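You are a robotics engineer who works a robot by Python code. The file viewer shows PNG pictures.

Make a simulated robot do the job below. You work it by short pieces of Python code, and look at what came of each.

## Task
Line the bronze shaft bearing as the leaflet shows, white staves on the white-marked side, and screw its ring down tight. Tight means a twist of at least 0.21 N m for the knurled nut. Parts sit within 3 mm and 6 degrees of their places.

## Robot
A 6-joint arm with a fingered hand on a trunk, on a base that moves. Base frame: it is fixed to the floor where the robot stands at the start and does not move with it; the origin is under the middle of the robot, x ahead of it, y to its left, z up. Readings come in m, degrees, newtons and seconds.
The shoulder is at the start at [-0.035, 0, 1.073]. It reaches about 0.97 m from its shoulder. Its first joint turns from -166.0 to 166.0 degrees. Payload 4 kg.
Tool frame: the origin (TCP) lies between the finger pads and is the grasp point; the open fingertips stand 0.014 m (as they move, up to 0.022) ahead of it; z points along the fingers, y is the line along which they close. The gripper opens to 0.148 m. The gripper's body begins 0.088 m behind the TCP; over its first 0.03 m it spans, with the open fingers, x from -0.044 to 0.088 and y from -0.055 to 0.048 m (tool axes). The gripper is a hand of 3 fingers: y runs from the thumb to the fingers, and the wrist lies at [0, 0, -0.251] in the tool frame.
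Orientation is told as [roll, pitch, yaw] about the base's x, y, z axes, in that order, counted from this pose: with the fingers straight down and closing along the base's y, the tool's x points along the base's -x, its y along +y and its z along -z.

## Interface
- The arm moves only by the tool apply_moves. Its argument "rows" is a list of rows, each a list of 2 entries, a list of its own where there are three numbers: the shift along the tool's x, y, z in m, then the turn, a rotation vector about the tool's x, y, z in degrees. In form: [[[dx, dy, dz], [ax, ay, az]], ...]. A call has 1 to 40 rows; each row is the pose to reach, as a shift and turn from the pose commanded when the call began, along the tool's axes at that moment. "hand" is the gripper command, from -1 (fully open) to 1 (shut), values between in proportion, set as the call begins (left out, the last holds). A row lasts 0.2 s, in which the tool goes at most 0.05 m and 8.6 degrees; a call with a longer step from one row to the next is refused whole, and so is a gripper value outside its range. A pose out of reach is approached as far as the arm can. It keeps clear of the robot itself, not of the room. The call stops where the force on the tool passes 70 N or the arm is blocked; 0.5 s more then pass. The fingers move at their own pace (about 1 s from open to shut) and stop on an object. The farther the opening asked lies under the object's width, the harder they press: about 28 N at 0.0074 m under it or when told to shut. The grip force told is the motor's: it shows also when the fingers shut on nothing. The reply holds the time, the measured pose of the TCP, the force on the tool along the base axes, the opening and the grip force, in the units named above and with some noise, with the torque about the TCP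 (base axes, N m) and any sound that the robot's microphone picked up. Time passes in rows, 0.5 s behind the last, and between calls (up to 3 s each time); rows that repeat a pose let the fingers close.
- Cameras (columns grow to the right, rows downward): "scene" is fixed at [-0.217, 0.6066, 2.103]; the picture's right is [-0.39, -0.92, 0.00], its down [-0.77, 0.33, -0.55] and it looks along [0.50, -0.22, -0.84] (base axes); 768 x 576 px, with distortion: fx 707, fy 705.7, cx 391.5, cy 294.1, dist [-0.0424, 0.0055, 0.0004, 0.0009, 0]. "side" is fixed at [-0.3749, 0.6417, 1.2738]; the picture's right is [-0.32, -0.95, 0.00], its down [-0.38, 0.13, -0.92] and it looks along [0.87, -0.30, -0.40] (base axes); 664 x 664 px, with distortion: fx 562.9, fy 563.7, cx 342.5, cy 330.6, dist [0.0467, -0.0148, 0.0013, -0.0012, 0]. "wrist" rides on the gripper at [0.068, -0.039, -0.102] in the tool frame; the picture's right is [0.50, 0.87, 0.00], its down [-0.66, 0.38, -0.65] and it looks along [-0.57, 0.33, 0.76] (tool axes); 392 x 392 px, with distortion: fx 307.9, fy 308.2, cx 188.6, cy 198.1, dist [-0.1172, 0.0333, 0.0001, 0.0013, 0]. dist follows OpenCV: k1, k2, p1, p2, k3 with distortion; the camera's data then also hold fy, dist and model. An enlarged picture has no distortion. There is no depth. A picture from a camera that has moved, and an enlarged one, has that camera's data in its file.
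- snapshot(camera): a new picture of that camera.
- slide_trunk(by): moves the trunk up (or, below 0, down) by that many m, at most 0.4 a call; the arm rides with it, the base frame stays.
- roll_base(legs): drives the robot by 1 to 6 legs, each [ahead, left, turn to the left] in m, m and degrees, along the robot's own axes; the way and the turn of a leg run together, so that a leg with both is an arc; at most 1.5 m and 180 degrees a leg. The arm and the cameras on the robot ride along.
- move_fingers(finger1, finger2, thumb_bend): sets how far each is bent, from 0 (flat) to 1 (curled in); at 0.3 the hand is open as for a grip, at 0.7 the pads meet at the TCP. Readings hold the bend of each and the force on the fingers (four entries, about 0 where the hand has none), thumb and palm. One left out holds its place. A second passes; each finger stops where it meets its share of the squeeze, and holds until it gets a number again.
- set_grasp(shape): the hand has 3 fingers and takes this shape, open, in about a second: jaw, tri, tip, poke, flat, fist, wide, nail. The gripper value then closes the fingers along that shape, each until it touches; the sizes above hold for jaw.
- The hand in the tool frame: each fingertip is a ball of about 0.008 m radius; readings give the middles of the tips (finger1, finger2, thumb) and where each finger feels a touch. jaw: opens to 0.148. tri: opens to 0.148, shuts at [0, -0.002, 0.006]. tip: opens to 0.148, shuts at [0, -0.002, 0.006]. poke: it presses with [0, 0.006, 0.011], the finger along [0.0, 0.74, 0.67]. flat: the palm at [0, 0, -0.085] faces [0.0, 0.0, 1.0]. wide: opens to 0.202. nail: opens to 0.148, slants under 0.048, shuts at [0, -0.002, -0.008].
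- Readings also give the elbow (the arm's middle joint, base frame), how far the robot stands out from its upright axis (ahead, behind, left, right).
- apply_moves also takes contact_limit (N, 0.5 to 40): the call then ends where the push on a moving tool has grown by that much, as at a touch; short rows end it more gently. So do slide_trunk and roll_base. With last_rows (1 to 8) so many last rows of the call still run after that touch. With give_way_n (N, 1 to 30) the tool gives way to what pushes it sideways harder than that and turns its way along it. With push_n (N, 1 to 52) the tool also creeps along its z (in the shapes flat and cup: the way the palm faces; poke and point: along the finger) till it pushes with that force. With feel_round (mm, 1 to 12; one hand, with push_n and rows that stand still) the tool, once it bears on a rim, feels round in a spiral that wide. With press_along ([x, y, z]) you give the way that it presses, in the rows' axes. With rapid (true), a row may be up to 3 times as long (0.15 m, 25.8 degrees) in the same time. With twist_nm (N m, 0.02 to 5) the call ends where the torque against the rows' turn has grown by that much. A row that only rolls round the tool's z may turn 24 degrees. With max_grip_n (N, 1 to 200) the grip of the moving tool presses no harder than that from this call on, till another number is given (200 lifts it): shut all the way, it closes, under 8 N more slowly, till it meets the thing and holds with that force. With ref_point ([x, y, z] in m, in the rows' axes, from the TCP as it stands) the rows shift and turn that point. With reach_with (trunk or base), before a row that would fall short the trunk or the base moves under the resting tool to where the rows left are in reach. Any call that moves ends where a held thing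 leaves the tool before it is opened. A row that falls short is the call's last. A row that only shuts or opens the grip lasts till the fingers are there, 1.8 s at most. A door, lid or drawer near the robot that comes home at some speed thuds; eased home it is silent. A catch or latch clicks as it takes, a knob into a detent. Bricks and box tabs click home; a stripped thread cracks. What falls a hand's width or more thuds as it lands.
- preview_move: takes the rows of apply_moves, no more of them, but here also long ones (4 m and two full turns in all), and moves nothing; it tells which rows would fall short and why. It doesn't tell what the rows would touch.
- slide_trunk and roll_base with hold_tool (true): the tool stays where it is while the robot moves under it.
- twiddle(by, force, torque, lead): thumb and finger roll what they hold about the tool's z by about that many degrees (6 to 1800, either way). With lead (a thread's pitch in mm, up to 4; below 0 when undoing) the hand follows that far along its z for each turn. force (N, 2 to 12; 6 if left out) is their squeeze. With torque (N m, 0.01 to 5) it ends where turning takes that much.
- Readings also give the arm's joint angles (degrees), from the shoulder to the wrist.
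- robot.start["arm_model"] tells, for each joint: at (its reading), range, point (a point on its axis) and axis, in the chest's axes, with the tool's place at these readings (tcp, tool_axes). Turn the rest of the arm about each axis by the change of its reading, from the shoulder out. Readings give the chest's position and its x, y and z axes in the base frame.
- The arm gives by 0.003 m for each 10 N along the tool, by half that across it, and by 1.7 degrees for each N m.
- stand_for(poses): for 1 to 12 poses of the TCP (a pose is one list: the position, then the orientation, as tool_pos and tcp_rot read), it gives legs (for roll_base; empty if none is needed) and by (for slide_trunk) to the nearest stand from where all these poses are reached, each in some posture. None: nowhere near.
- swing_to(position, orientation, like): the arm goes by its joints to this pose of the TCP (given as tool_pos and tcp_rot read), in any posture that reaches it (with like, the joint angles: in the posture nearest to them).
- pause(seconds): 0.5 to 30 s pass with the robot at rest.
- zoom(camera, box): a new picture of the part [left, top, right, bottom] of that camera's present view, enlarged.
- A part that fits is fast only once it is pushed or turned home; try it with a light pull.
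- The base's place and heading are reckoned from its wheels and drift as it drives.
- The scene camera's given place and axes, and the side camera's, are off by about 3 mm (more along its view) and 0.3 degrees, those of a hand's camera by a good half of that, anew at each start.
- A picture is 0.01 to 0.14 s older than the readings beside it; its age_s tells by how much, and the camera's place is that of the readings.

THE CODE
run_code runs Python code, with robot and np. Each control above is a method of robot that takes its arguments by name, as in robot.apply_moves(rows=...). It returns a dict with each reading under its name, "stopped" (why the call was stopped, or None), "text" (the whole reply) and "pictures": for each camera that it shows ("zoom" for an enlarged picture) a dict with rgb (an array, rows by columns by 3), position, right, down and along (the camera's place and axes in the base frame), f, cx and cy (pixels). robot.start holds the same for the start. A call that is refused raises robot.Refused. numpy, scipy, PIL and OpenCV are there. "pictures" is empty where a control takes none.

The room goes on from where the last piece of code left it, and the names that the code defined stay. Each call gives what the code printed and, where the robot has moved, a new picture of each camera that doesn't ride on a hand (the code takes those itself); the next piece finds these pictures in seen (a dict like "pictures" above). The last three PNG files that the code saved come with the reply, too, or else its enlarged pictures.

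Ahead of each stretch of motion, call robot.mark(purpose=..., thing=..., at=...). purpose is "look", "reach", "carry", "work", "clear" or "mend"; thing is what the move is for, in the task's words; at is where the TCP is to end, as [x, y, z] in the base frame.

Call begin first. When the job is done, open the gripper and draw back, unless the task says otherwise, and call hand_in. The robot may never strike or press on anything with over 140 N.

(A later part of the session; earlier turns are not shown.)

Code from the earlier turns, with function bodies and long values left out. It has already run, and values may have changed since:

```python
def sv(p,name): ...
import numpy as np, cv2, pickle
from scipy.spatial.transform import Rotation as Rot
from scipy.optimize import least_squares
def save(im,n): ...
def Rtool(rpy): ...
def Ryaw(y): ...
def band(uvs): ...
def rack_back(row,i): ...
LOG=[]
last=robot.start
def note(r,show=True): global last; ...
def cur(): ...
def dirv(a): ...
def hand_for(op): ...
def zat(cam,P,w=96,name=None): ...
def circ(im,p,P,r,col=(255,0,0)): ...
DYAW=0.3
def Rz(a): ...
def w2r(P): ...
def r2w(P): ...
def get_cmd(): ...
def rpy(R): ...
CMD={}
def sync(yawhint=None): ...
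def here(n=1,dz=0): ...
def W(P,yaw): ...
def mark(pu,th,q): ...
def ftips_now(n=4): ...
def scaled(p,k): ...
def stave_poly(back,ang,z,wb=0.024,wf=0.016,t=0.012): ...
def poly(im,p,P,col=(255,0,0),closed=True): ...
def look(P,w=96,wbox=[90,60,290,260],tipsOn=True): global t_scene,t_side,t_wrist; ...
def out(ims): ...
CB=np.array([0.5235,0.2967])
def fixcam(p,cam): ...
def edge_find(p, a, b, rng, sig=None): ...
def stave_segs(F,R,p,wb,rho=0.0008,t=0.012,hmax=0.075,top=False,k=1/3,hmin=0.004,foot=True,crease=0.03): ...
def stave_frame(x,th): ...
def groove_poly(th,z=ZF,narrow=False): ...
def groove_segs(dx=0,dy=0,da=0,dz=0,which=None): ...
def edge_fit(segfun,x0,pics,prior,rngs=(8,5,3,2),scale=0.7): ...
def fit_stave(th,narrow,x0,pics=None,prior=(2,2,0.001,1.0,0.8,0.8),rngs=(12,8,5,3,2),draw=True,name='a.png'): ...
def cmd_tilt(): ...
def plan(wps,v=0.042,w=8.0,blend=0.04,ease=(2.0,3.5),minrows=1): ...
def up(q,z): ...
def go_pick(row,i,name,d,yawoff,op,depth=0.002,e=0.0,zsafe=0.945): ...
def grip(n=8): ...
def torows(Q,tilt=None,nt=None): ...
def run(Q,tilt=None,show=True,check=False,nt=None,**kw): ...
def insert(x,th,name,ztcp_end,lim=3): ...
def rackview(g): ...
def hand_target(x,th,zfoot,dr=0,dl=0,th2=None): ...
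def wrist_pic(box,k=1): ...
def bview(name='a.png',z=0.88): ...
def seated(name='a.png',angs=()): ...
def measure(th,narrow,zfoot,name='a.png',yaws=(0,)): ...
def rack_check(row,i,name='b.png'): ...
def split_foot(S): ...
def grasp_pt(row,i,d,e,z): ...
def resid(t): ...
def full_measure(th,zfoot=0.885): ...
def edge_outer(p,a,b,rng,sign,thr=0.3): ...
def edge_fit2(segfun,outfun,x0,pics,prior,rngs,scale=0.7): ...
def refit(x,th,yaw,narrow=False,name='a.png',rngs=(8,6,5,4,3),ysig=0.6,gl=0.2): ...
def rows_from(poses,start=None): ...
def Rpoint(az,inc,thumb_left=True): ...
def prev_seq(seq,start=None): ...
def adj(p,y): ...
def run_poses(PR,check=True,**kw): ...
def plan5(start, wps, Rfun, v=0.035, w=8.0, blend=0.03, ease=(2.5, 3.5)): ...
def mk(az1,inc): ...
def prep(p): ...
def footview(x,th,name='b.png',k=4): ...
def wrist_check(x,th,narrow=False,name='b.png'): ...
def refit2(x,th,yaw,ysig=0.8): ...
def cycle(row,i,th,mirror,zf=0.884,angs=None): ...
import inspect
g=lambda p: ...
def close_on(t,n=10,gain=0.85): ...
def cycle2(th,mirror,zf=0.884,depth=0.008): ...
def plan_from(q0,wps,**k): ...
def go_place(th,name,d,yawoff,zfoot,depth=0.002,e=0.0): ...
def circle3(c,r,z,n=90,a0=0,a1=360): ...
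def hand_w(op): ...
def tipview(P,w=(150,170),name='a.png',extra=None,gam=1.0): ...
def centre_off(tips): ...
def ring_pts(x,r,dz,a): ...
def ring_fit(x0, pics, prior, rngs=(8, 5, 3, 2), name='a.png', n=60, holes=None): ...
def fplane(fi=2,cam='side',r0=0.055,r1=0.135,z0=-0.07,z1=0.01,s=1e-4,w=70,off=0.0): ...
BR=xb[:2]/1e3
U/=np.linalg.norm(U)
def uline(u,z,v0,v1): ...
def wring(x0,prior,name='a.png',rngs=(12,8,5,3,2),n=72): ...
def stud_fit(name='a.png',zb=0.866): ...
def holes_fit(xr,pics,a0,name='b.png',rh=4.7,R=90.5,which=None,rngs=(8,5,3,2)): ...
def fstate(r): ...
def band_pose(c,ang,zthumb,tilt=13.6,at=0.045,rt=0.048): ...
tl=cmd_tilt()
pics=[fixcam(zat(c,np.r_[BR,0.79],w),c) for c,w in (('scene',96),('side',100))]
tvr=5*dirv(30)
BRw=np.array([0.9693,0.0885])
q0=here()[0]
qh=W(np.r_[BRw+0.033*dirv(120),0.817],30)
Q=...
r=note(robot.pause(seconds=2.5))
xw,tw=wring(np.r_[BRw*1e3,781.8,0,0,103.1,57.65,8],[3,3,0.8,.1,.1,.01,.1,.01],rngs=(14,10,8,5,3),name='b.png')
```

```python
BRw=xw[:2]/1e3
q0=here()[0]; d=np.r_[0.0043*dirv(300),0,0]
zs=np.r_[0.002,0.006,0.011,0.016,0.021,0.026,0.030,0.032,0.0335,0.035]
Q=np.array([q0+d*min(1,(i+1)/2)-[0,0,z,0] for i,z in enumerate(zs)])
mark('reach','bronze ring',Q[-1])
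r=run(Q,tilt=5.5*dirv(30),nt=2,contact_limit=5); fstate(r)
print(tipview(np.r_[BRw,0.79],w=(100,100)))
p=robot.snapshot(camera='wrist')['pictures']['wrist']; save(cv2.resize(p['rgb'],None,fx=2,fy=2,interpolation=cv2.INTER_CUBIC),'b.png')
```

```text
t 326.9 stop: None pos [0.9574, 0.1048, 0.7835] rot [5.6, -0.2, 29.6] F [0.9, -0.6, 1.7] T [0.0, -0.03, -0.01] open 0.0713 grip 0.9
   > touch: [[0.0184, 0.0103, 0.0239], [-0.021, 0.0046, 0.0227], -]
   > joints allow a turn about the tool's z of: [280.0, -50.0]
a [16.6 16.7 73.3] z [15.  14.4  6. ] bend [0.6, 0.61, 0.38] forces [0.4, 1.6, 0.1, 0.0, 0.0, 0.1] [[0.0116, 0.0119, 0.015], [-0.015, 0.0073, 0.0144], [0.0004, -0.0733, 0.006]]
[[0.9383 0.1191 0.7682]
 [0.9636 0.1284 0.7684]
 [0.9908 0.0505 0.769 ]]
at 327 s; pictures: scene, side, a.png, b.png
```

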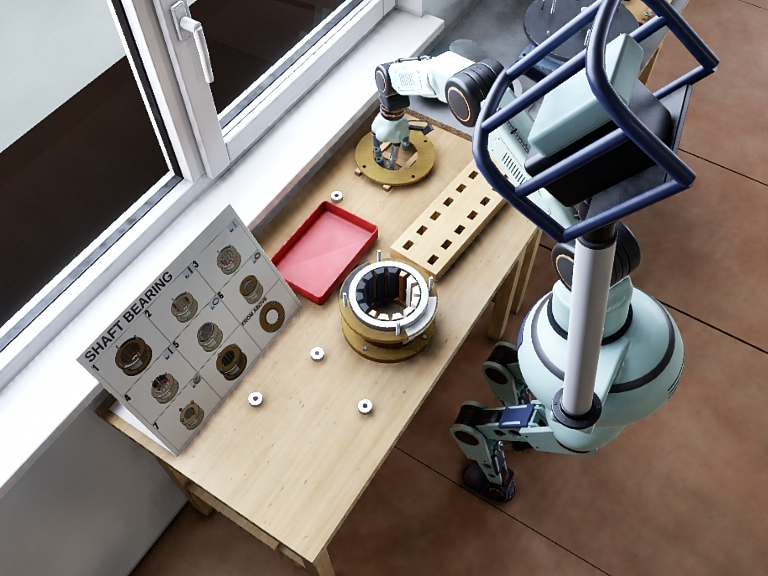

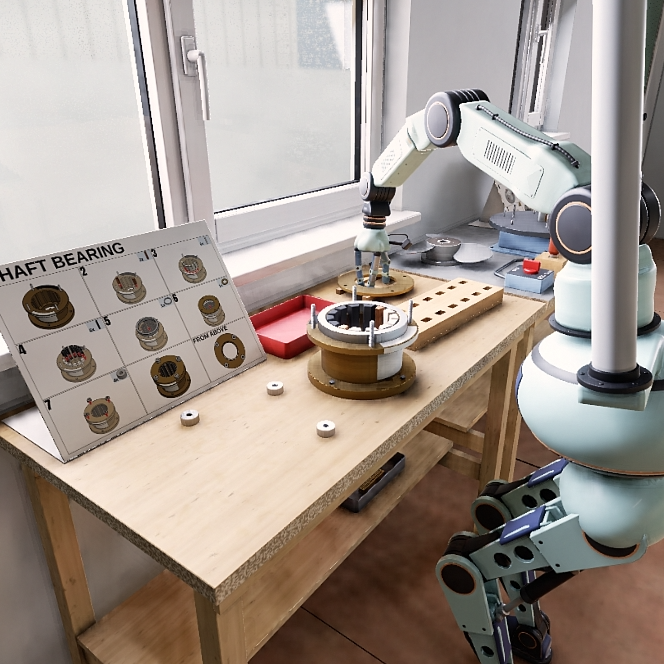

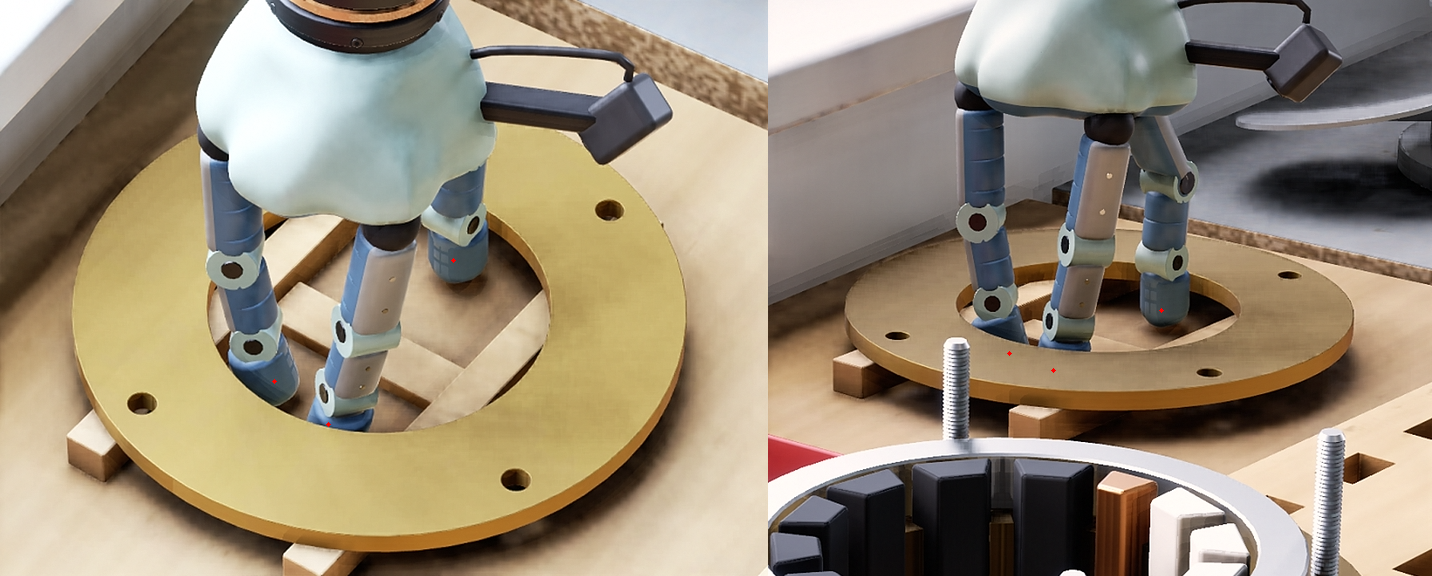

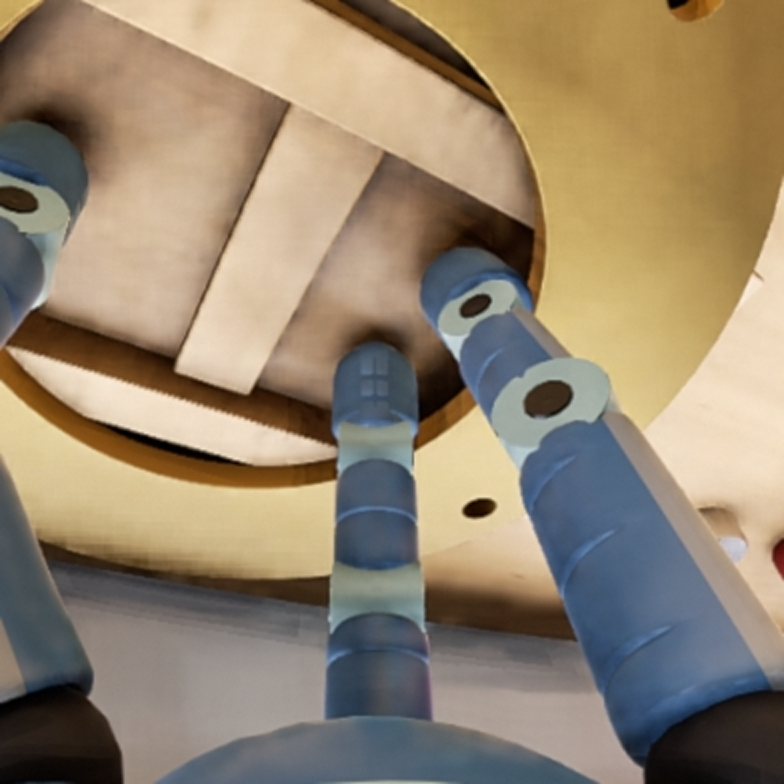

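```python
mark('work','bronze ring',here()[0])
r=note(robot.move_fingers(thumb_bend=0.2)); fstate(r)
print(tipview(np.r_[BRw,0.79],w=(100,100)))
```

```text
t 328.2 stop: None pos [0.9556, 0.105, 0.7822] rot [5.9, -0.1, 29.6] F [-2.1, 3.3, 2.3] T [0.19, 0.05, -0.01] open 0.0841 grip 6.9
   > mean force: [-0.72, 2.0, 2.46]
   > touch: [[0.0171, 0.0159, 0.0088], [-0.0222, 0.0118, 0.0111], [-0.0007, -0.0924, -0.0006]]
a [15.1 16.5 86.2] z [14.7 13.6  4.3] bend [0.61, 0.61, 0.32] forces [3.3, 3.7, 0.0, 0.0, 7.3, 0.1] [[0.0113, 0.01, 0.0147], [-0.0146, 0.0076, 0.0136], [-0.0004, -0.0862, 0.0043]]
[[0.9395 0.1176 0.7683]
 [0.9632 0.1283 0.7692]
 [0.998  0.0396 0.7695]]
at 328 s; pictures: scene, side, a.png
```

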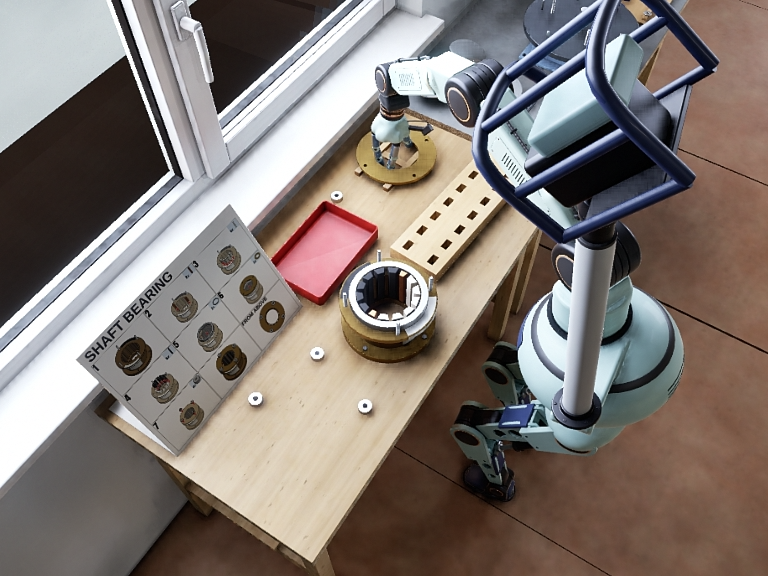

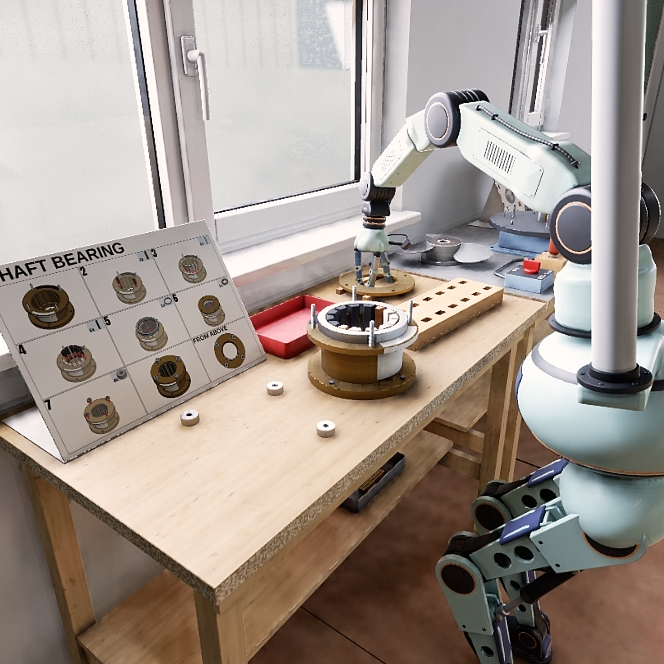

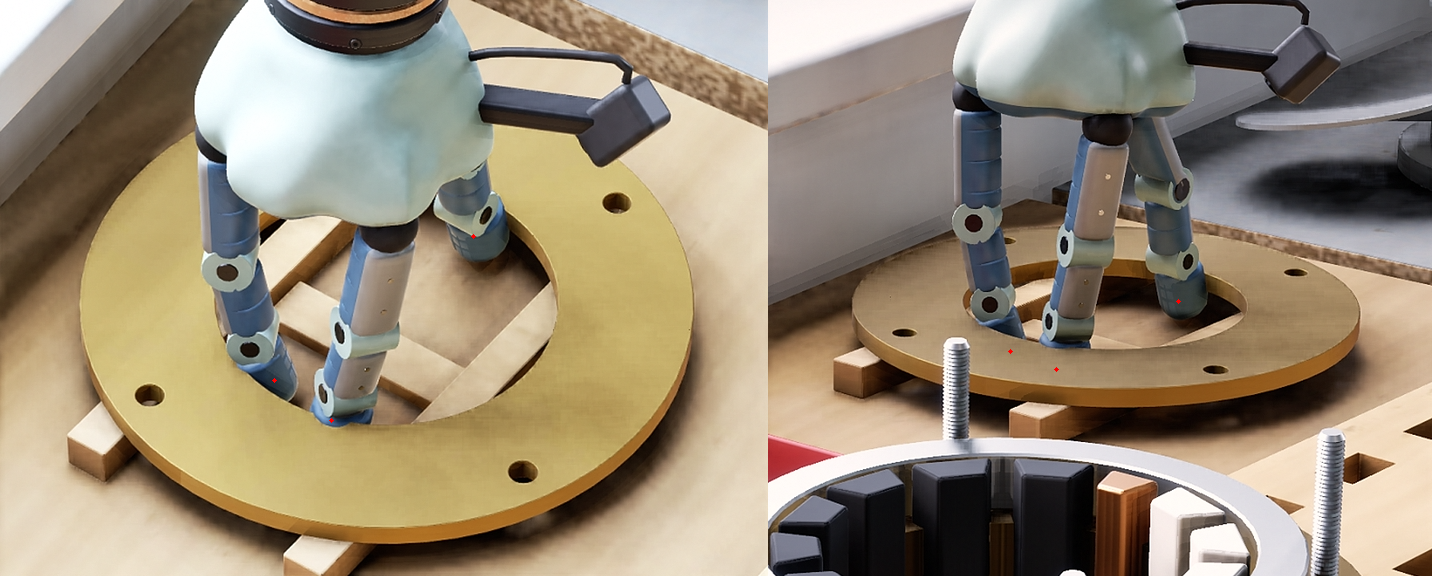

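```python
r=note(robot.move_fingers(thumb_bend=0.0)); fstate(r)
print(tipview(np.r_[BRw,0.79],w=(100,100)))
```

```text
t 329.5 stop: None pos [0.955, 0.1067, 0.7812] rot [7.0, -0.1, 29.7] F [-3.2, 4.0, 1.0] T [0.58, 0.35, 0.11] open 0.0831 grip 15.1
   > mean force: [-1.93, 4.0, 1.05]
   > touch: [[0.0164, 0.0113, 0.0079], [-0.0222, 0.0119, 0.0011], [-0.0007, -0.0976, -0.0039]]
a [11.7 13.3 92.4] z [12.7 12.7  0.7] bend [0.64, 0.64, 0.32] forces [7.8, 5.0, 0.1, 0.0, 15.8, 0.1] [[0.0106, 0.0049, 0.0127], [-0.0132, 0.0017, 0.0127], [0.0, -0.0924, 0.0007]]
[[0.9427 0.1133 0.7698]
 [0.9649 0.1225 0.7695]
 [1.0009 0.0338 0.7724]]
at 330 s; pictures: scene, side, a.png
```

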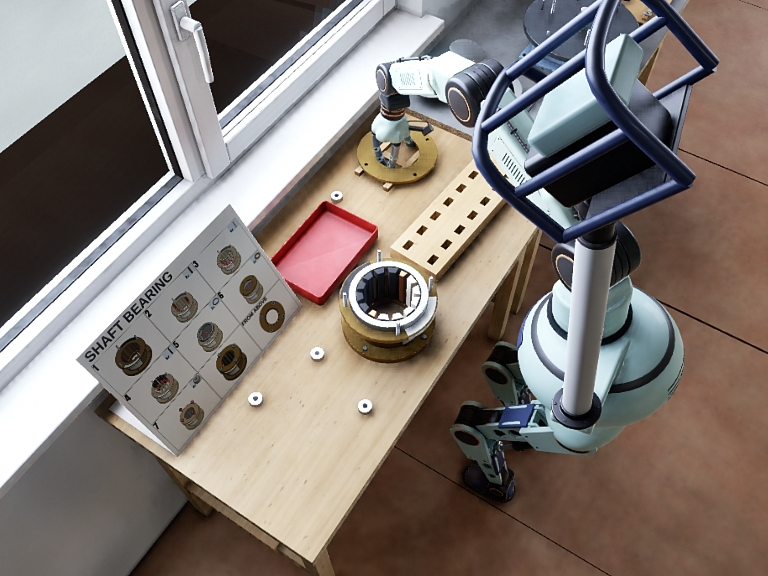

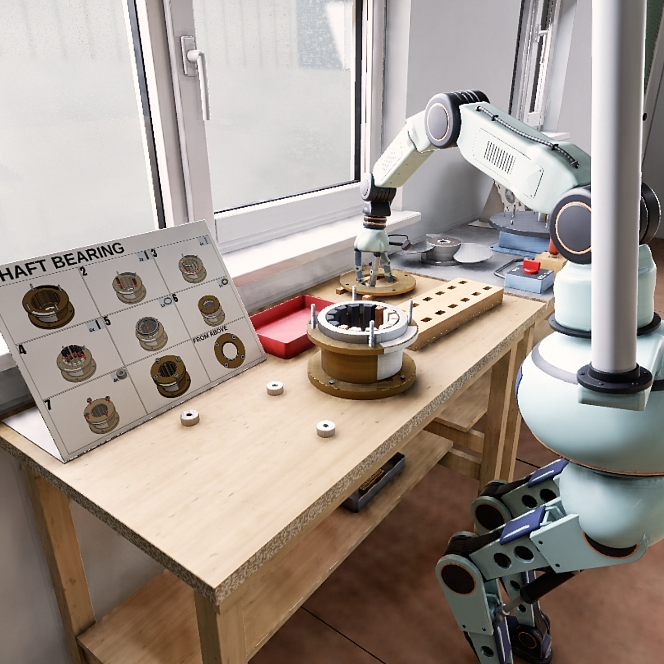

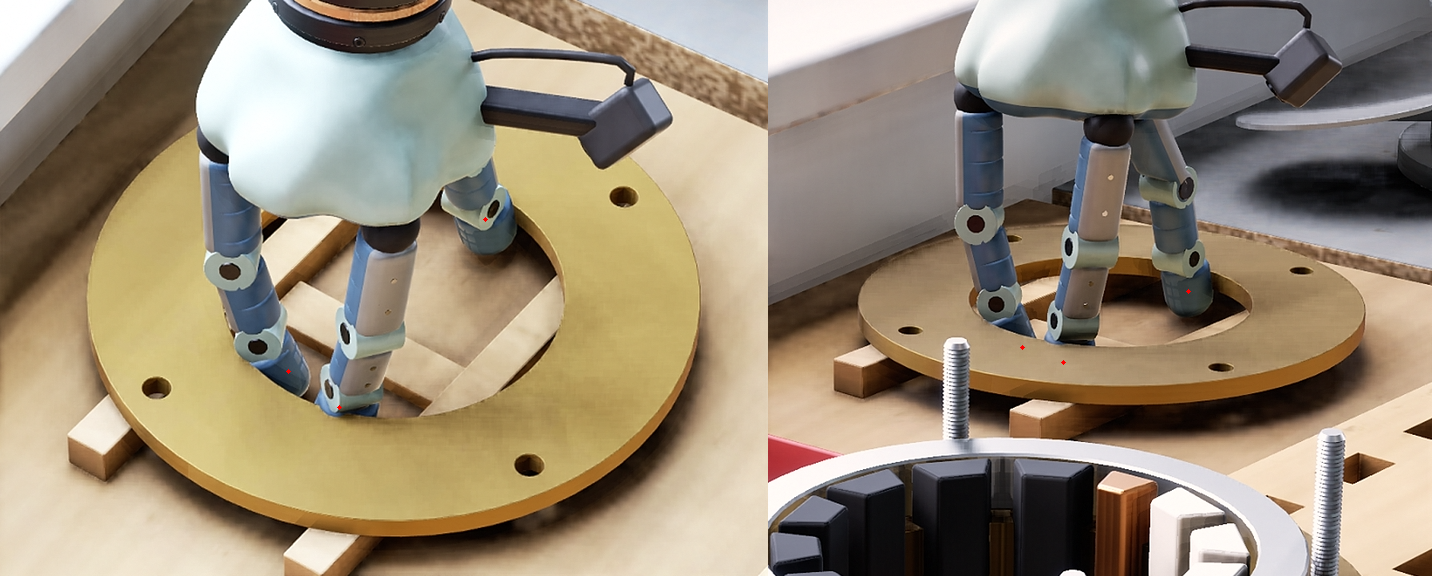

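```python
pics=[fixcam(zat(c,np.r_[BR,0.785],w),c) for c,w in (('scene',100),('side',104))]
xr0=ring_fit([974,78,783,0,0,103.2,57.8,7.8],pics,[4,4,1,.5,.5,.1,.1,.1],rngs=(14,10,8,5,3,2),name=None)
q0=here()[0]; tl=cmd_tilt()
Q=np.array([q0+[0,0,z,0] for z in (0.002,0.005,0.009,0.012)])
mark('carry','bronze ring',W(np.r_[CB+0.04*dirv(104),0.89],14))
r=run(Q,tilt=tl,nt=1); fstate(r)
pics=[fixcam(zat(c,np.r_[BR,0.79],w),c) for c,w in (('scene',100),('side',104))]
xr1=ring_fit(xr0+[0,0,4,0,0,0,0,0],pics,[4,4,5,2,2,.1,.1,.1],rngs=(20,14,10,8,5,3,2))
```

```text
ring [973.25  80.53 782.57  -0.03   0.04 103.28  57.9    7.74] (278, 0.23)
t 330.8 stop: None pos [0.9571, 0.1042, 0.7882] rot [7.1, -0.1, 29.6] F [-1.7, 1.9, -11.5] T [0.81, 0.45, 0.01] open 0.0842 grip 13.3
   > touch: [[0.0142, 0.0127, 0.0077], [-0.019, 0.0115, 0.0076], [-0.0014, -0.0995, -0.0039]]
   > joints allow a turn about the tool's z of: [280.0, -50.0]
a [11.9 13.2 94.3] z [13.2 13.1  0.3] bend [0.64, 0.64, 0.32] forces [6.8, 4.1, 0.0, 0.0, 15.5, 0.0] [[0.0111, 0.0043, 0.0132], [-0.0128, 0.0031, 0.0131], [-0.0001, -0.0943, 0.0003]]
ring [975.86  77.8  787.14  -2.35  -1.28 103.32  57.95   7.74] (276, 0.25)
at 331 s; pictures: scene, side, a.png
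```

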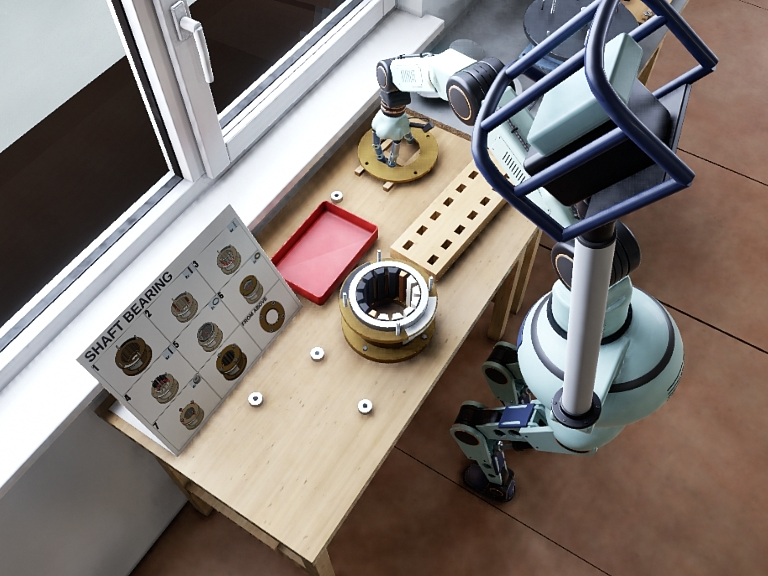

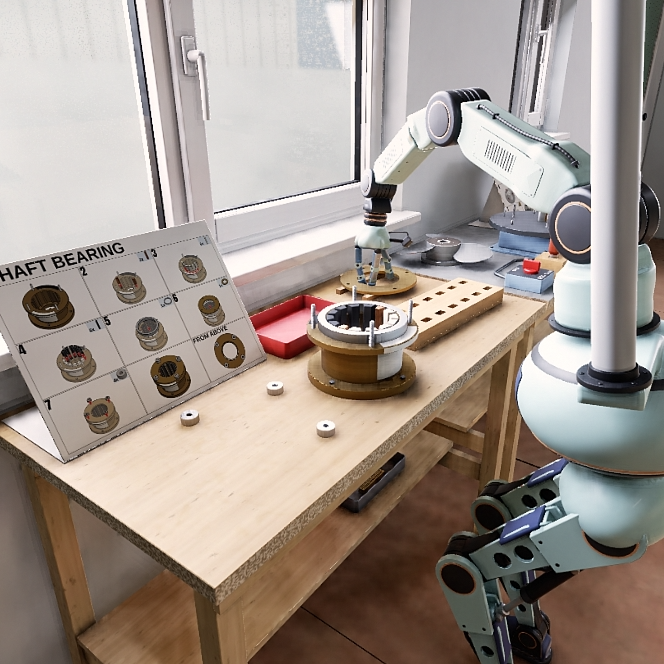

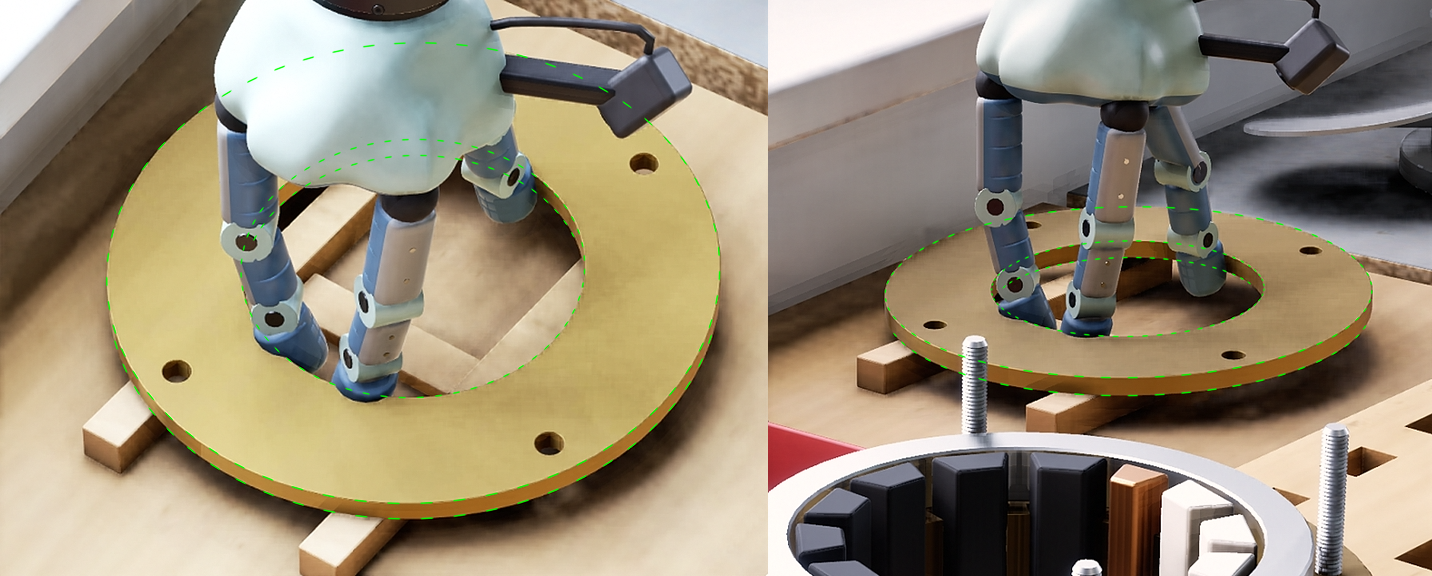

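```python
AM=robot.start['arm_model']; JI=[0,1,3,4,5,6]
def fk(j,chest=None):
    cp,ca=(np.array(last['chest position']),np.array(last['chest axes']).T) if chest is None else chest
    R=np.eye(3);t=np.zeros(3);pts=[]
    for i in range(7):
        p=np.array(AM['point'][i]);a=np.array(AM['axis'][i]); pts.append(R@p+t)
        if np.linalg.norm(a)>0:
            Ri=Rot.from_rotvec(np.radians(j[i]-AM['at'][i])*a/np.linalg.norm(a)).as_matrix()
            t=R@(p-Ri@p)+t;R=R@Ri
    P=R@np.array(AM['tcp'])+t;Rt=R@np.array(AM['tool_axes']).T
    return cp+ca@P,ca@Rt,np.array(pts)@ca.T+cp
P_,R_,pts=fk(last['joint angles']); print(P_,last['tool_pos'],rpy(R_),last['tcp_rot'],pts)
def ik(P,R,j0,chest=None):
    j=np.array(j0,float)
    def res(y):
        jj=j.copy();jj[JI]=y;p,r,_=fk(jj,chest); return np.r_[(p-P)*1e3,np.degrees(Rot.from_matrix(r@R.T).as_rotvec())*3]
    s=least_squares(res,j[JI]);j[JI]=s.x;return j,np.abs(s.fun).max()
RO=0.1032
def ring_frame(low,th):
    d=np.r_[dirv(low),0];c,s=np.cos(np.radians(th)),np.sin(np.radians(th)); z=np.array([0,0,1.])
    e=-d*c+z*s; n=d*s+z*c; return e,n       # e: up-slope (thumb side), n: normal of the top face
def hand_from_ring(Cb,low,th,trel=7.0,t=0.0415,h=0.007):
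    e,n=ring_frame(low,th); P=Cb-t*e+h*n
    R=Rot.from_rotvec(np.radians(trel-th)*np.r_[dirv(low-90),0]).as_matrix()@Ryaw(low-90)
    return w2r(P),Rz(-DYAW)@R
def show(seq,j0=None,every=1):
    j=np.array(last['joint angles'] if j0 is None else j0,float)
    for i,(P,R) in enumerate(seq):
        j,err=ik(P,R,j); pts=fk(j)[2]
        if i%every==0 or i==len(seq)-1: print(i,np.round(P,3),'j',np.round(j[JI]),'err %.1f'%err,'wrist',np.round(pts[5],3),'u %.3f'%(pts[5][:2]@U),'elb',np.round(pts[3],2))
    return j
piv=np.r_[np.array([0.9759,0.0778])+RO*dirv(120)-0.045*dirv(30),0.7745]
up_seq=[hand_from_ring(piv+RO*ring_frame(120,t)[0]+[0,0,max(0,t-78)*0.003],120,t) for t in range(3,95,10)]
j=show(up_seq)
for low in (124.4,304.4):
    print('low',low)
    pv=np.r_[CB+0.076*dirv(low),0.879]
    tr=[hand_from_ring((piv*(1-f)+pv*f)*[1,1,0]+[0,0,0.93+RO],120+(low-120)*f,92) for f in np.linspace(0,1,9)]
    j2=show(tr,j)
    show([hand_from_ring(pv+RO*ring_frame(low,t)[0]+[0,0,0.028*(1-t/92)],low,t) for t in (92,70,50,30,10,0)],j2)
```

```text
[0.9583 0.1034 0.7887] [0.9571, 0.1042, 0.7882] [ 7.1012 -0.1346 29.5807] [7.1, -0.1, 29.6] [[ 0.3075 -0.0532  0.9063]
 [ 0.3299 -0.0358  1.0714]
 [ 0.4276 -0.0142  1.1226]
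 [ 0.6729  0.0365  1.2082]
 [ 0.7836  0.0536  1.1745]
 [ 0.9731  0.0762  1.0373]
 [ 0.969   0.0838  0.9679]]
0 [0.919 0.082 0.784] j [  28.   48.   78.   11.   48. -118.] err 0.0 wrist [0.927 0.067 1.034] u 0.802 elb [0.65 0.04 1.25]
1 [0.917 0.085 0.795] j [  24.   44.   82.   -3.   43. -104.] err 0.0 wrist [0.904 0.107 1.044] u 0.806 elb [0.64 0.06 1.26]
2 [0.915 0.088 0.805] j [ 20.  43.  85. -19.  41. -87.] err 0.0 wrist [0.881 0.148 1.045] u 0.810 elb [0.63 0.08 1.27]
3 [0.912 0.094 0.813] j [ 15.  42.  87. -35.  44. -70.] err 0.0 wrist [0.857 0.189 1.039] u 0.814 elb [0.62 0.1  1.27]
4 [0.908 0.1   0.821] j [ 10.  43.  88. -48.  49. -57.] err 0.0 wrist [0.835 0.228 1.024] u 0.818 elb [0.61 0.12 1.27]
5 [0.904 0.108 0.827] j [  6.  46.  87. -57.  57. -46.] err 0.0 wrist [0.814 0.265 1.002] u 0.821 elb [0.61 0.14 1.25]
6 [0.899 0.116 0.832] j [  3.  49.  85. -64.  66. -39.] err 0.0 wrist [0.796 0.297 0.972] u 0.824 elb [0.61 0.16 1.23]
7 [0.894 0.126 0.835] j [ -1.  54.  82. -69.  75. -35.] err 0.0 wrist [0.78  0.324 0.937] u 0.827 elb [0.61 0.18 1.2 ]
8 [0.888 0.135 0.851] j [ -3.  58.  79. -73.  85. -32.] err 0.0 wrist [0.768 0.346 0.912] u 0.829 elb [0.6  0.2  1.18]
9 [0.883 0.144 0.88 ] j [ -5.  60.  77. -77.  94. -32.] err 0.0 wrist [0.759 0.361 0.898] u 0.830 elb [0.6  0.21 1.17]
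low 124.4
0 [0.885 0.14  0.991] j [ -4.  46.  84. -78.  95. -39.] err 0.0 wrist [0.762 0.357 1.013] u 0.830 elb [0.58 0.18 1.25]
1 [0.835 0.167 0.991] j [-10.  44.  89. -74.  98. -36.] err 0.0 wrist [0.709 0.383 1.013] u 0.801 elb [0.55 0.2  1.26]
2 [0.784 0.194 0.991] j [-16.  43.  92. -70. 101. -32.] err 0.0 wrist [0.657 0.409 1.013] u 0.773 elb [0.53 0.21 1.27]
3 [0.734 0.221 0.991] j [-22.  42.  94. -65. 104. -30.] err 0.0 wrist [0.604 0.435 1.013] u 0.744 elb [0.5  0.23 1.27]
4 [0.683 0.249 0.991] j [-28.  43.  94. -61. 107. -27.] err 0.0 wrist [0.551 0.46  1.013] u 0.715 elb [0.48 0.24 1.28]
5 [0.633 0.276 0.991] j [-34.  44.  93. -56. 111. -25.] err 0.0 wrist [0.499 0.486 1.013] u 0.686 elb [0.45 0.26 1.27]
6 [0.582 0.303 0.991] j [-40.  46.  90. -52. 114. -24.] err 0.0 wrist [0.446 0.512 1.013] u 0.658 elb [0.42 0.27 1.26]
7 [0.532 0.33  0.991] j [-45.  48.  86. -48. 118. -23.] err 0.0 wrist [0.394 0.538 1.013] u 0.629 elb [0.39 0.29 1.25]
8 [0.481 0.357 0.991] j [-51.  51.  80. -45. 123. -22.] err 0.0 wrist [0.341 0.564 1.013] u 0.600 elb [0.36 0.3  1.24]
0 [0.479 0.36  0.94 ] j [-50.  57.  77. -44. 120. -20.] err 0.0 wrist [0.339 0.567 0.962] u 0.600 elb [0.36 0.32 1.2 ]
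1 [0.493 0.34  0.946] j [-48.  42.  90. -38. 100. -20.] err 0.0 wrist [0.367 0.525 1.059] u 0.600 elb [0.38 0.27 1.29]
2 [0.504 0.324 0.943] j [-44.  28. 103. -33.  81. -23.] err 0.0 wrist [0.408 0.465 1.126] u 0.600 elb [0.4  0.2  1.35]
3 [0.513 0.311 0.934] j [-37.  16. 114. -27.  61. -32.] err 0.0 wrist [0.458 0.392 1.165] u 0.599 elb [0.41 0.14 1.4 ]
4 [0.518 0.303 0.921] j [-26.   9. 124. -11.  41. -52.] err 0.0 wrist [0.511 0.314 1.171] u 0.598 elb [0.42 0.09 1.42]
5 [0.519 0.301 0.914] j [-19.   7. 128.   6.  33. -72.] err 0.0 wrist [0.536 0.276 1.162] u 0.598 elb [0.42 0.07 1.42]
low 304.4
0 [0.885 0.14  0.991] j [ -4.  46.  84. -78.  95. -39.] err 0.0 wrist [0.762 0.357 1.013] u 0.830 elb [0.58 0.18 1.25]
1 [0.844 0.15  0.991] j [ -9.  34. 112. -94.  84. -24.] err 0.0 wrist [0.645 0.301 1.013] u 0.702 elb [0.53 0.17 1.31]
2 [0.803 0.159 0.991] j [ -10.   27.  134. -117.   82.   -9.] err 0.0 wrist [0.561 0.221 1.013] u 0.588 elb [0.51 0.15 1.35]
3 [0.763 0.169 0.991] j [  -3.   24.  151. -147.   89.    2.] err 0.0 wrist [0.517 0.13  1.013] u 0.500 elb [0.51 0.12 1.36]
4 [0.724 0.178 0.991] j [  13.   25.  159. -187.   99.    0.] err 0.0 wrist [0.512 0.046 1.013] u 0.448 elb [0.55 0.08 1.36]
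5 [0.686 0.188 0.991] j [  32.   26.  157. -229.   96.   -5.] err 0.0 wrist [ 0.543 -0.017  1.013] u 0.438 elb [0.57 0.02 1.36]
6 [0.648 0.198 0.991] j [  39.   27.  148. -259.   91.   -1.] err 0.0 wrist [ 0.596 -0.046  1.013] u 0.466 elb [ 0.57 -0.01  1.36]
7 [0.611 0.21  0.991] j [  37.   28.  137. -280.   92.    5.] err 0.0 wrist [ 0.658 -0.035  1.013] u 0.523 elb [ 0.58 -0.    1.35]
8 [0.573 0.222 0.991] j [  30.   31.  127. -295.   95.   11.] err 0.0 wrist [0.713 0.015 1.013] u 0.596 elb [0.59 0.02 1.34]
0 [0.575 0.219 0.94 ] j [  30.   39.  125. -295.   93.    5.] err 0.0 wrist [0.715 0.012 0.962] u 0.596 elb [0.62 0.03 1.3 ]
1 [0.562 0.238 0.946] j [  24.   22.  131. -295.   74.   17.] err 0.0 wrist [0.687 0.054 1.059] u 0.597 elb [0.54 0.04 1.37]
2 [0.551 0.255 0.943] j [  13.    9.  134. -301.   55.   34.] err 0.0 wrist [0.646 0.113 1.126] u 0.597 elb [0.46 0.04 1.41]
3 [0.542 0.268 0.934] j [  -2.    3.  133. -322.   39.   65.] err 0.0 wrist [0.597 0.187 1.165] u 0.598 elb [0.42 0.04 1.43]
4 [0.536 0.276 0.921] j [ -18.    5.  128. -360.   36.  111.] err 0.0 wrist [0.544 0.265 1.171] u 0.598 elb [0.42 0.06 1.42]
5 [0.535 0.277 0.914] j [ -24.    9.  126. -376.   41.  130.] err 0.0 wrist [0.518 0.303 1.162] u 0.598 elb [0.42 0.09 1.42]
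at 331 s; pictures: none, as the robot has not moved
```

```python
def sm(x): x=np.clip(x,0,1); return x*x*(3-2*x)
C0=np.array([0.9759,0.0778])+[-0.001,0.001]
P0,R0=CMD['p'].copy(),CMD['R'].copy()
def up_pose(th,lift=0.0):
    f=sm((th-18)/27); d=max(0,0.037-0.045*f); dip=(RO-np.sqrt(RO**2-d*d))*np.sin(np.radians(th))
    pv=np.r_[C0+(RO-0.005*f)*dirv(120)-0.045*f*dirv(30),0.7742-dip+lift]
    de=0.011*sm((th-25)/50)
    return hand_from_ring(pv+RO*ring_frame(120,th)[0],120,th,trel=6.0+sm(th/60),t=0.0415-de,h=0.008)
Pa,Ra=up_pose(2.7); dP=P0-Pa; dR=Rot.from_matrix(R0@Ra.T).as_rotvec(); print(dP,np.degrees(dR))
def up_pose2(th):
    P,R=up_pose(th); f=1-sm((th-2.7)/20); return P+dP*f,Rot.from_rotvec(dR*f).as_matrix()@R
ths=[4.5,8.5,13.5,18.5,23,27.5,32,36.5,40.5,43.5,45]
seq=[up_pose2(t) for t in ths]; show(seq,every=2); print(prev_seq(seq))
mark('carry','bronze ring',W(np.r_[CB+0.04*dirv(104),0.89],14))
r=run_poses(seq); fstate(r)
def ring_tilt(low,th): return th*dirv(low+90)
def ring_guess(pv,low,th):
    e,n=ring_frame(low,th); return np.r_[(pv+RO*e+0.0078*n)*1e3,ring_tilt(low,th),103.2,57.8,7.8]
x0=ring_guess(np.r_[C0+0.098*dirv(120)-0.045*dirv(30),0.775],120,45)
print(ring_pts(x0,0.1,0,np.array([120.,300.])))
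pics=[fixcam(zat(c,x0[:3]/1e3,w),c) for c,w in (('scene',125),('side',140))]
xr=ring_fit(x0,pics,[5,5,5,3,3,.1,.1,.1],rngs=(16,12,8,5,3,2))
```

```text
[ 0.001  -0.0018  0.0092] [ -3.2315  -0.8568 -29.6917]
0 [0.957 0.104 0.795] j [  27.   53.   63.    9.   57. -114.] err 0.0 wrist [0.97  0.091 1.045] u 0.851 elb [0.67 0.04 1.21]
2 [0.956 0.107 0.798] j [  24.   53.   63.   -0.   58. -121.] err 0.0 wrist [0.963 0.128 1.048] u 0.866 elb [0.66 0.06 1.21]
4 [0.95  0.11  0.803] j [  20.   50.   69.  -11.   53. -124.] err 0.0 wrist [0.934 0.16  1.048] u 0.861 elb [0.65 0.08 1.23]
6 [0.931 0.102 0.813] j [  17.   46.   77.  -24.   50. -111.] err 0.0 wrist [0.898 0.185 1.047] u 0.845 elb [0.63 0.09 1.25]
8 [0.914 0.096 0.821] j [ 14.  44.  84. -36.  50. -99.] err 0.0 wrist [0.864 0.207 1.04 ] u 0.830 elb [0.62 0.11 1.27]
10 [0.91  0.097 0.826] j [ 12.  44.  85. -42.  52. -93.] err 0.0 wrist [0.852 0.222 1.035] u 0.828 elb [0.62 0.11 1.27]
every row is in reach
Traceback (most recent call last):
  File "code156", line 15, in <module>
    r=run_poses(seq); fstate(r)
  File "code82", line 12, in run_poses
    r=note(robot.apply_moves(rows=rows,**kw))
           ~~~~~~~~~~~~~~~~~^^^^^^^^^^^^^^^^
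Refused: row 3 steps farther than a row can; nothing moved
at 331 s; pictures: scene, side
```

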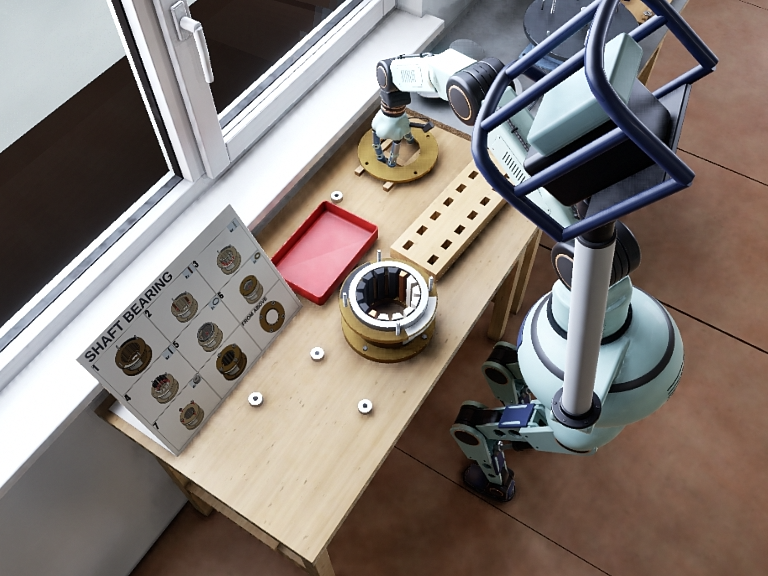

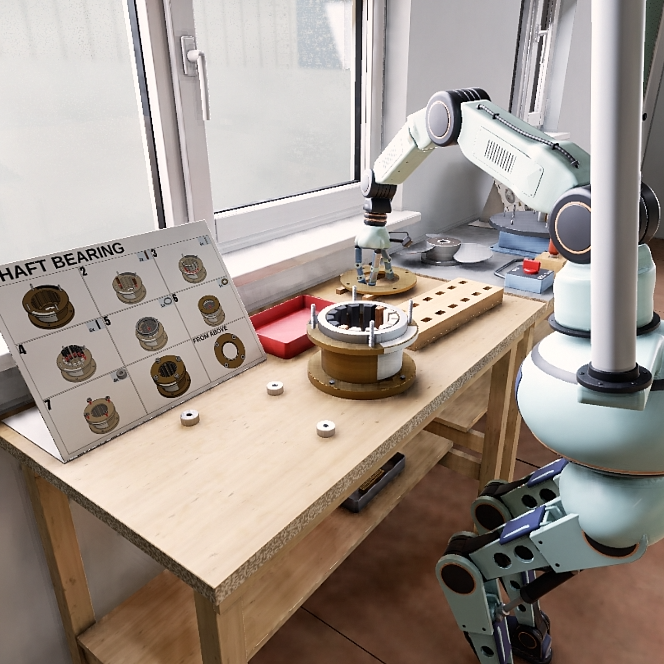

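```python
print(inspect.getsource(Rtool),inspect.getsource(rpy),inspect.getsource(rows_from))
R0=np.diag([-1.,1,-1])
import re
srcs=''
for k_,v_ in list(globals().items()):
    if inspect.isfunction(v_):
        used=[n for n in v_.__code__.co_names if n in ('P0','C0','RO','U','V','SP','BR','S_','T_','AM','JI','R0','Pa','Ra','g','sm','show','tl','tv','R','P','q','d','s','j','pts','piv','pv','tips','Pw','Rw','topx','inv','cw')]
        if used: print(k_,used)
print(rpy(CMD['R']),rpy(Ryaw(30)))
```

```text
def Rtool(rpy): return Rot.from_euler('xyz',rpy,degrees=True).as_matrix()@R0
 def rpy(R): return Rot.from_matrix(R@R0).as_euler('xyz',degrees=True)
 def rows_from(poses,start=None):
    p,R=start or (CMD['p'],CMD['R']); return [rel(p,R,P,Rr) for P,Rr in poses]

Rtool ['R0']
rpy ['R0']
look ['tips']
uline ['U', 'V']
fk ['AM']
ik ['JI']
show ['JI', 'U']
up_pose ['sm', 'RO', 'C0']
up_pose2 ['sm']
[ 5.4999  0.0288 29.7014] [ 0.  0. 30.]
at 331 s; pictures: none, as the robot has not moved
```

```python
Pst,Rst=CMD['p'].copy(),CMD['R'].copy()
Pa,Ra=up_pose(2.7); dP=Pst-Pa; dR=Rot.from_matrix(Rst@Ra.T).as_rotvec(); print(dP,np.degrees(dR))
assert np.degrees(np.linalg.norm(dR))<4
seq=[up_pose2(t) for t in ths]; show(seq,every=2)
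mark('carry','bronze ring',W(np.r_[CB+0.04*dirv(104),0.89],14))
r=run_poses(seq); fstate(r)
def ring_tilt(low,th): return th*dirv(low+90)
def ring_guess(pv,low,th):
    e,n=ring_frame(low,th); return np.r_[(pv+RO*e+0.0078*n)*1e3,ring_tilt(low,th),103.2,57.8,7.8]
x0=ring_guess(np.r_[C0+0.098*dirv(120)-0.045*dirv(30),0.775],120,45)
print(ring_pts(x0,0.1,0,np.array([120.,300.])))
pics=[fixcam(zat(c,x0[:3]/1e3,w),c) for c,w in (('scene',125),('side',140))]
xr=ring_fit(x0,pics,[5,5,5,3,3,.1,.1,.1],rngs=(16,12,8,5,3,2))
```

```text
[ 0.001  -0.0018  0.0092] [1.8915 1.112  0.0008]
0 [0.957 0.104 0.795] j [  27.   53.   65.   10.   55. -114.] err 0.0 wrist [0.965 0.09  1.045] u 0.847 elb [0.67 0.04 1.22]
2 [0.956 0.107 0.798] j [  23.   50.   70.   -3.   50. -102.] err 0.0 wrist [0.942 0.132 1.047] u 0.851 elb [0.65 0.07 1.23]
4 [0.95  0.11  0.803] j [ 19.  48.  74. -18.  47. -88.] err 0.0 wrist [0.914 0.172 1.043] u 0.851 elb [0.64 0.09 1.24]
6 [0.931 0.102 0.813] j [ 15.  45.  81. -32.  46. -73.] err 0.0 wrist [0.878 0.196 1.039] u 0.835 elb [0.63 0.1  1.26]
8 [0.914 0.096 0.821] j [ 12.  43.  87. -45.  48. -60.] err 0.0 wrist [0.845 0.217 1.03 ] u 0.820 elb [0.61 0.11 1.27]
10 [0.91  0.097 0.826] j [ 10.  43.  88. -50.  51. -55.] err 0.0 wrist [0.833 0.231 1.023] u 0.818 elb [0.61 0.12 1.27]
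t 333.6 stop: None pos [0.9105, 0.0973, 0.8256] rot [-37.8, 0.0, 29.6] F [0.8, 1.8, -10.3] T [0.66, 0.33, -0.03] open 0.0841 grip 12.4
   > touch: [[0.0118, 0.0119, 0.0116], [-0.0187, 0.014, 0.0141], [-0.0012, -0.1004, -0.0037]]
   > joints allow a turn about the tool's z of: [220.0, -110.0]
a [ 8.7 16.1 92. ] z [12.7 13.7 -0.5] bend [0.66, 0.62, 0.32] forces [5.6, 1.5, 0.0, 0.0, 17.7, 0.1] [[0.0073, 0.0047, 0.0127], [-0.015, 0.0059, 0.0137], [-0.0004, -0.092, -0.0005]]
[[0.8853 0.144  0.7828]
 [0.956  0.0215 0.9242]]
ring [929.33  82.1  852.1  -42.91 -21.65 103.2   57.9    7.85] (227, 0.21)
at 334 s; pictures: scene, side, a.png
```

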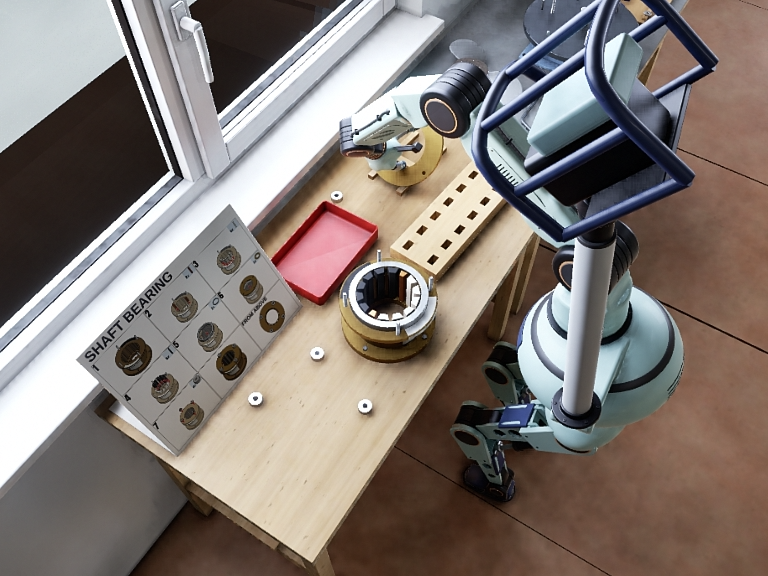

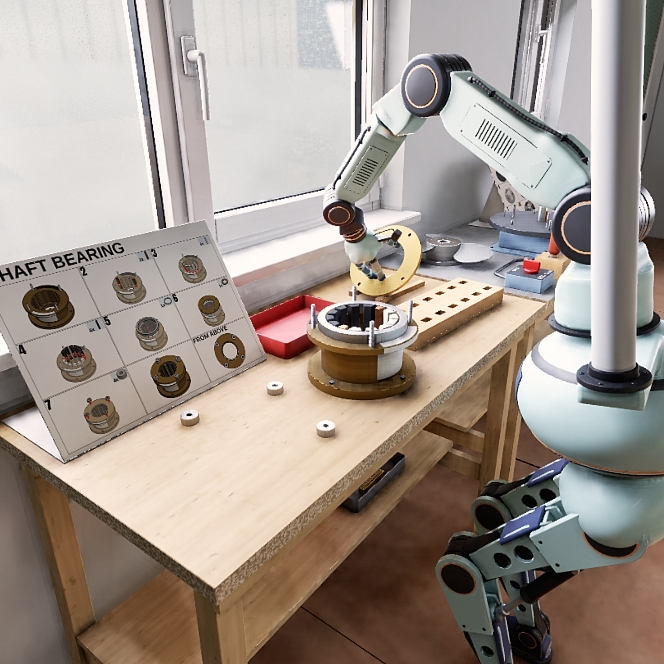

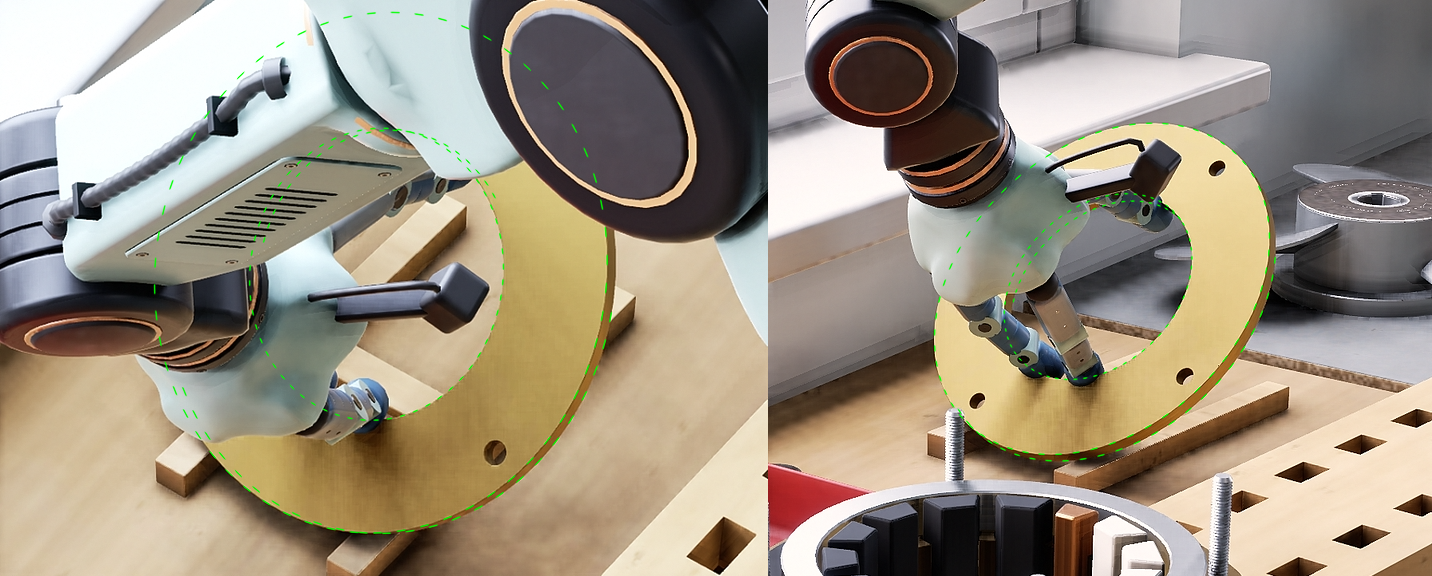

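```python
def in_hand(x,pos=None,rot=None,tips=None):
    pos=last['tool_pos'] if pos is None else pos; rot=last['tcp_rot'] if rot is None else rot; tips=np.array(last['fingertips'] if tips is None else tips)
    Ph=r2w(pos);Rh=Rz(DYAW)@Rtool(rot); Rr=Rot.from_rotvec(np.radians([x[3],x[4],0])).as_matrix(); n=Rr[:,2]; C=np.array(x[:3])/1e3
    T=tips@Rh.T+Ph; dep=-(T-C)@n; rad=np.linalg.norm((T-C)+np.outer(dep,n),axis=1)
    nt=Rh.T@n
    print('tip centres below top face mm',np.round(dep*1e3,1),'radius',np.round(rad*1e3,1),'centre in tool',np.round(Rh.T@(C-Ph)*1e3,1),'rel tilt',np.round(np.degrees(np.arcsin(nt[:2])),1),'theta %.1f low %.1f'%(np.degrees(np.arccos(n[2])),np.degrees(np.arctan2(n[1],n[0]))))
for x_,l in ((xr0,LOG[-3]),(xr1,LOG[-2]),(xr,LOG[-1])): print(l['time_s'],end=' '); in_hand(x_,l['tool_pos'],l['tcp_rot'],l['fingertips'])
p=robot.snapshot(camera='wrist')['pictures']['wrist']; save(cv2.resize(p['rgb'],None,fx=2,fy=2,interpolation=cv2.INTER_CUBIC),'b.png')
sv(zat('side',xr[:3]/1e3,70),'a.png')
```

```text
329.5 tip centres below top face mm [12.9 13.2 12.8] radius [49.1 46.6 50.2] centre in tool [ -0.2 -41.1  -5.9] rel tilt [-0.2  7. ] theta 0.1 low 31.8
330.8 tip centres below top face mm [ 8.8  8.8 12.8] radius [49.7 48.7 51.1] centre in tool [ -0.6 -41.8  -3.6] rel tilt [-0.2  9.8] theta 2.7 low 118.7
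333.6 tip centres below top face mm [5.8 5.7 9.7] radius [49.5 49.8 50.2] centre in tool [ -6.3 -41.2  -0.9] rel tilt [-2.3 10.2] theta 48.1 low 116.8
at 334 s; pictures: b.png, a.png
```

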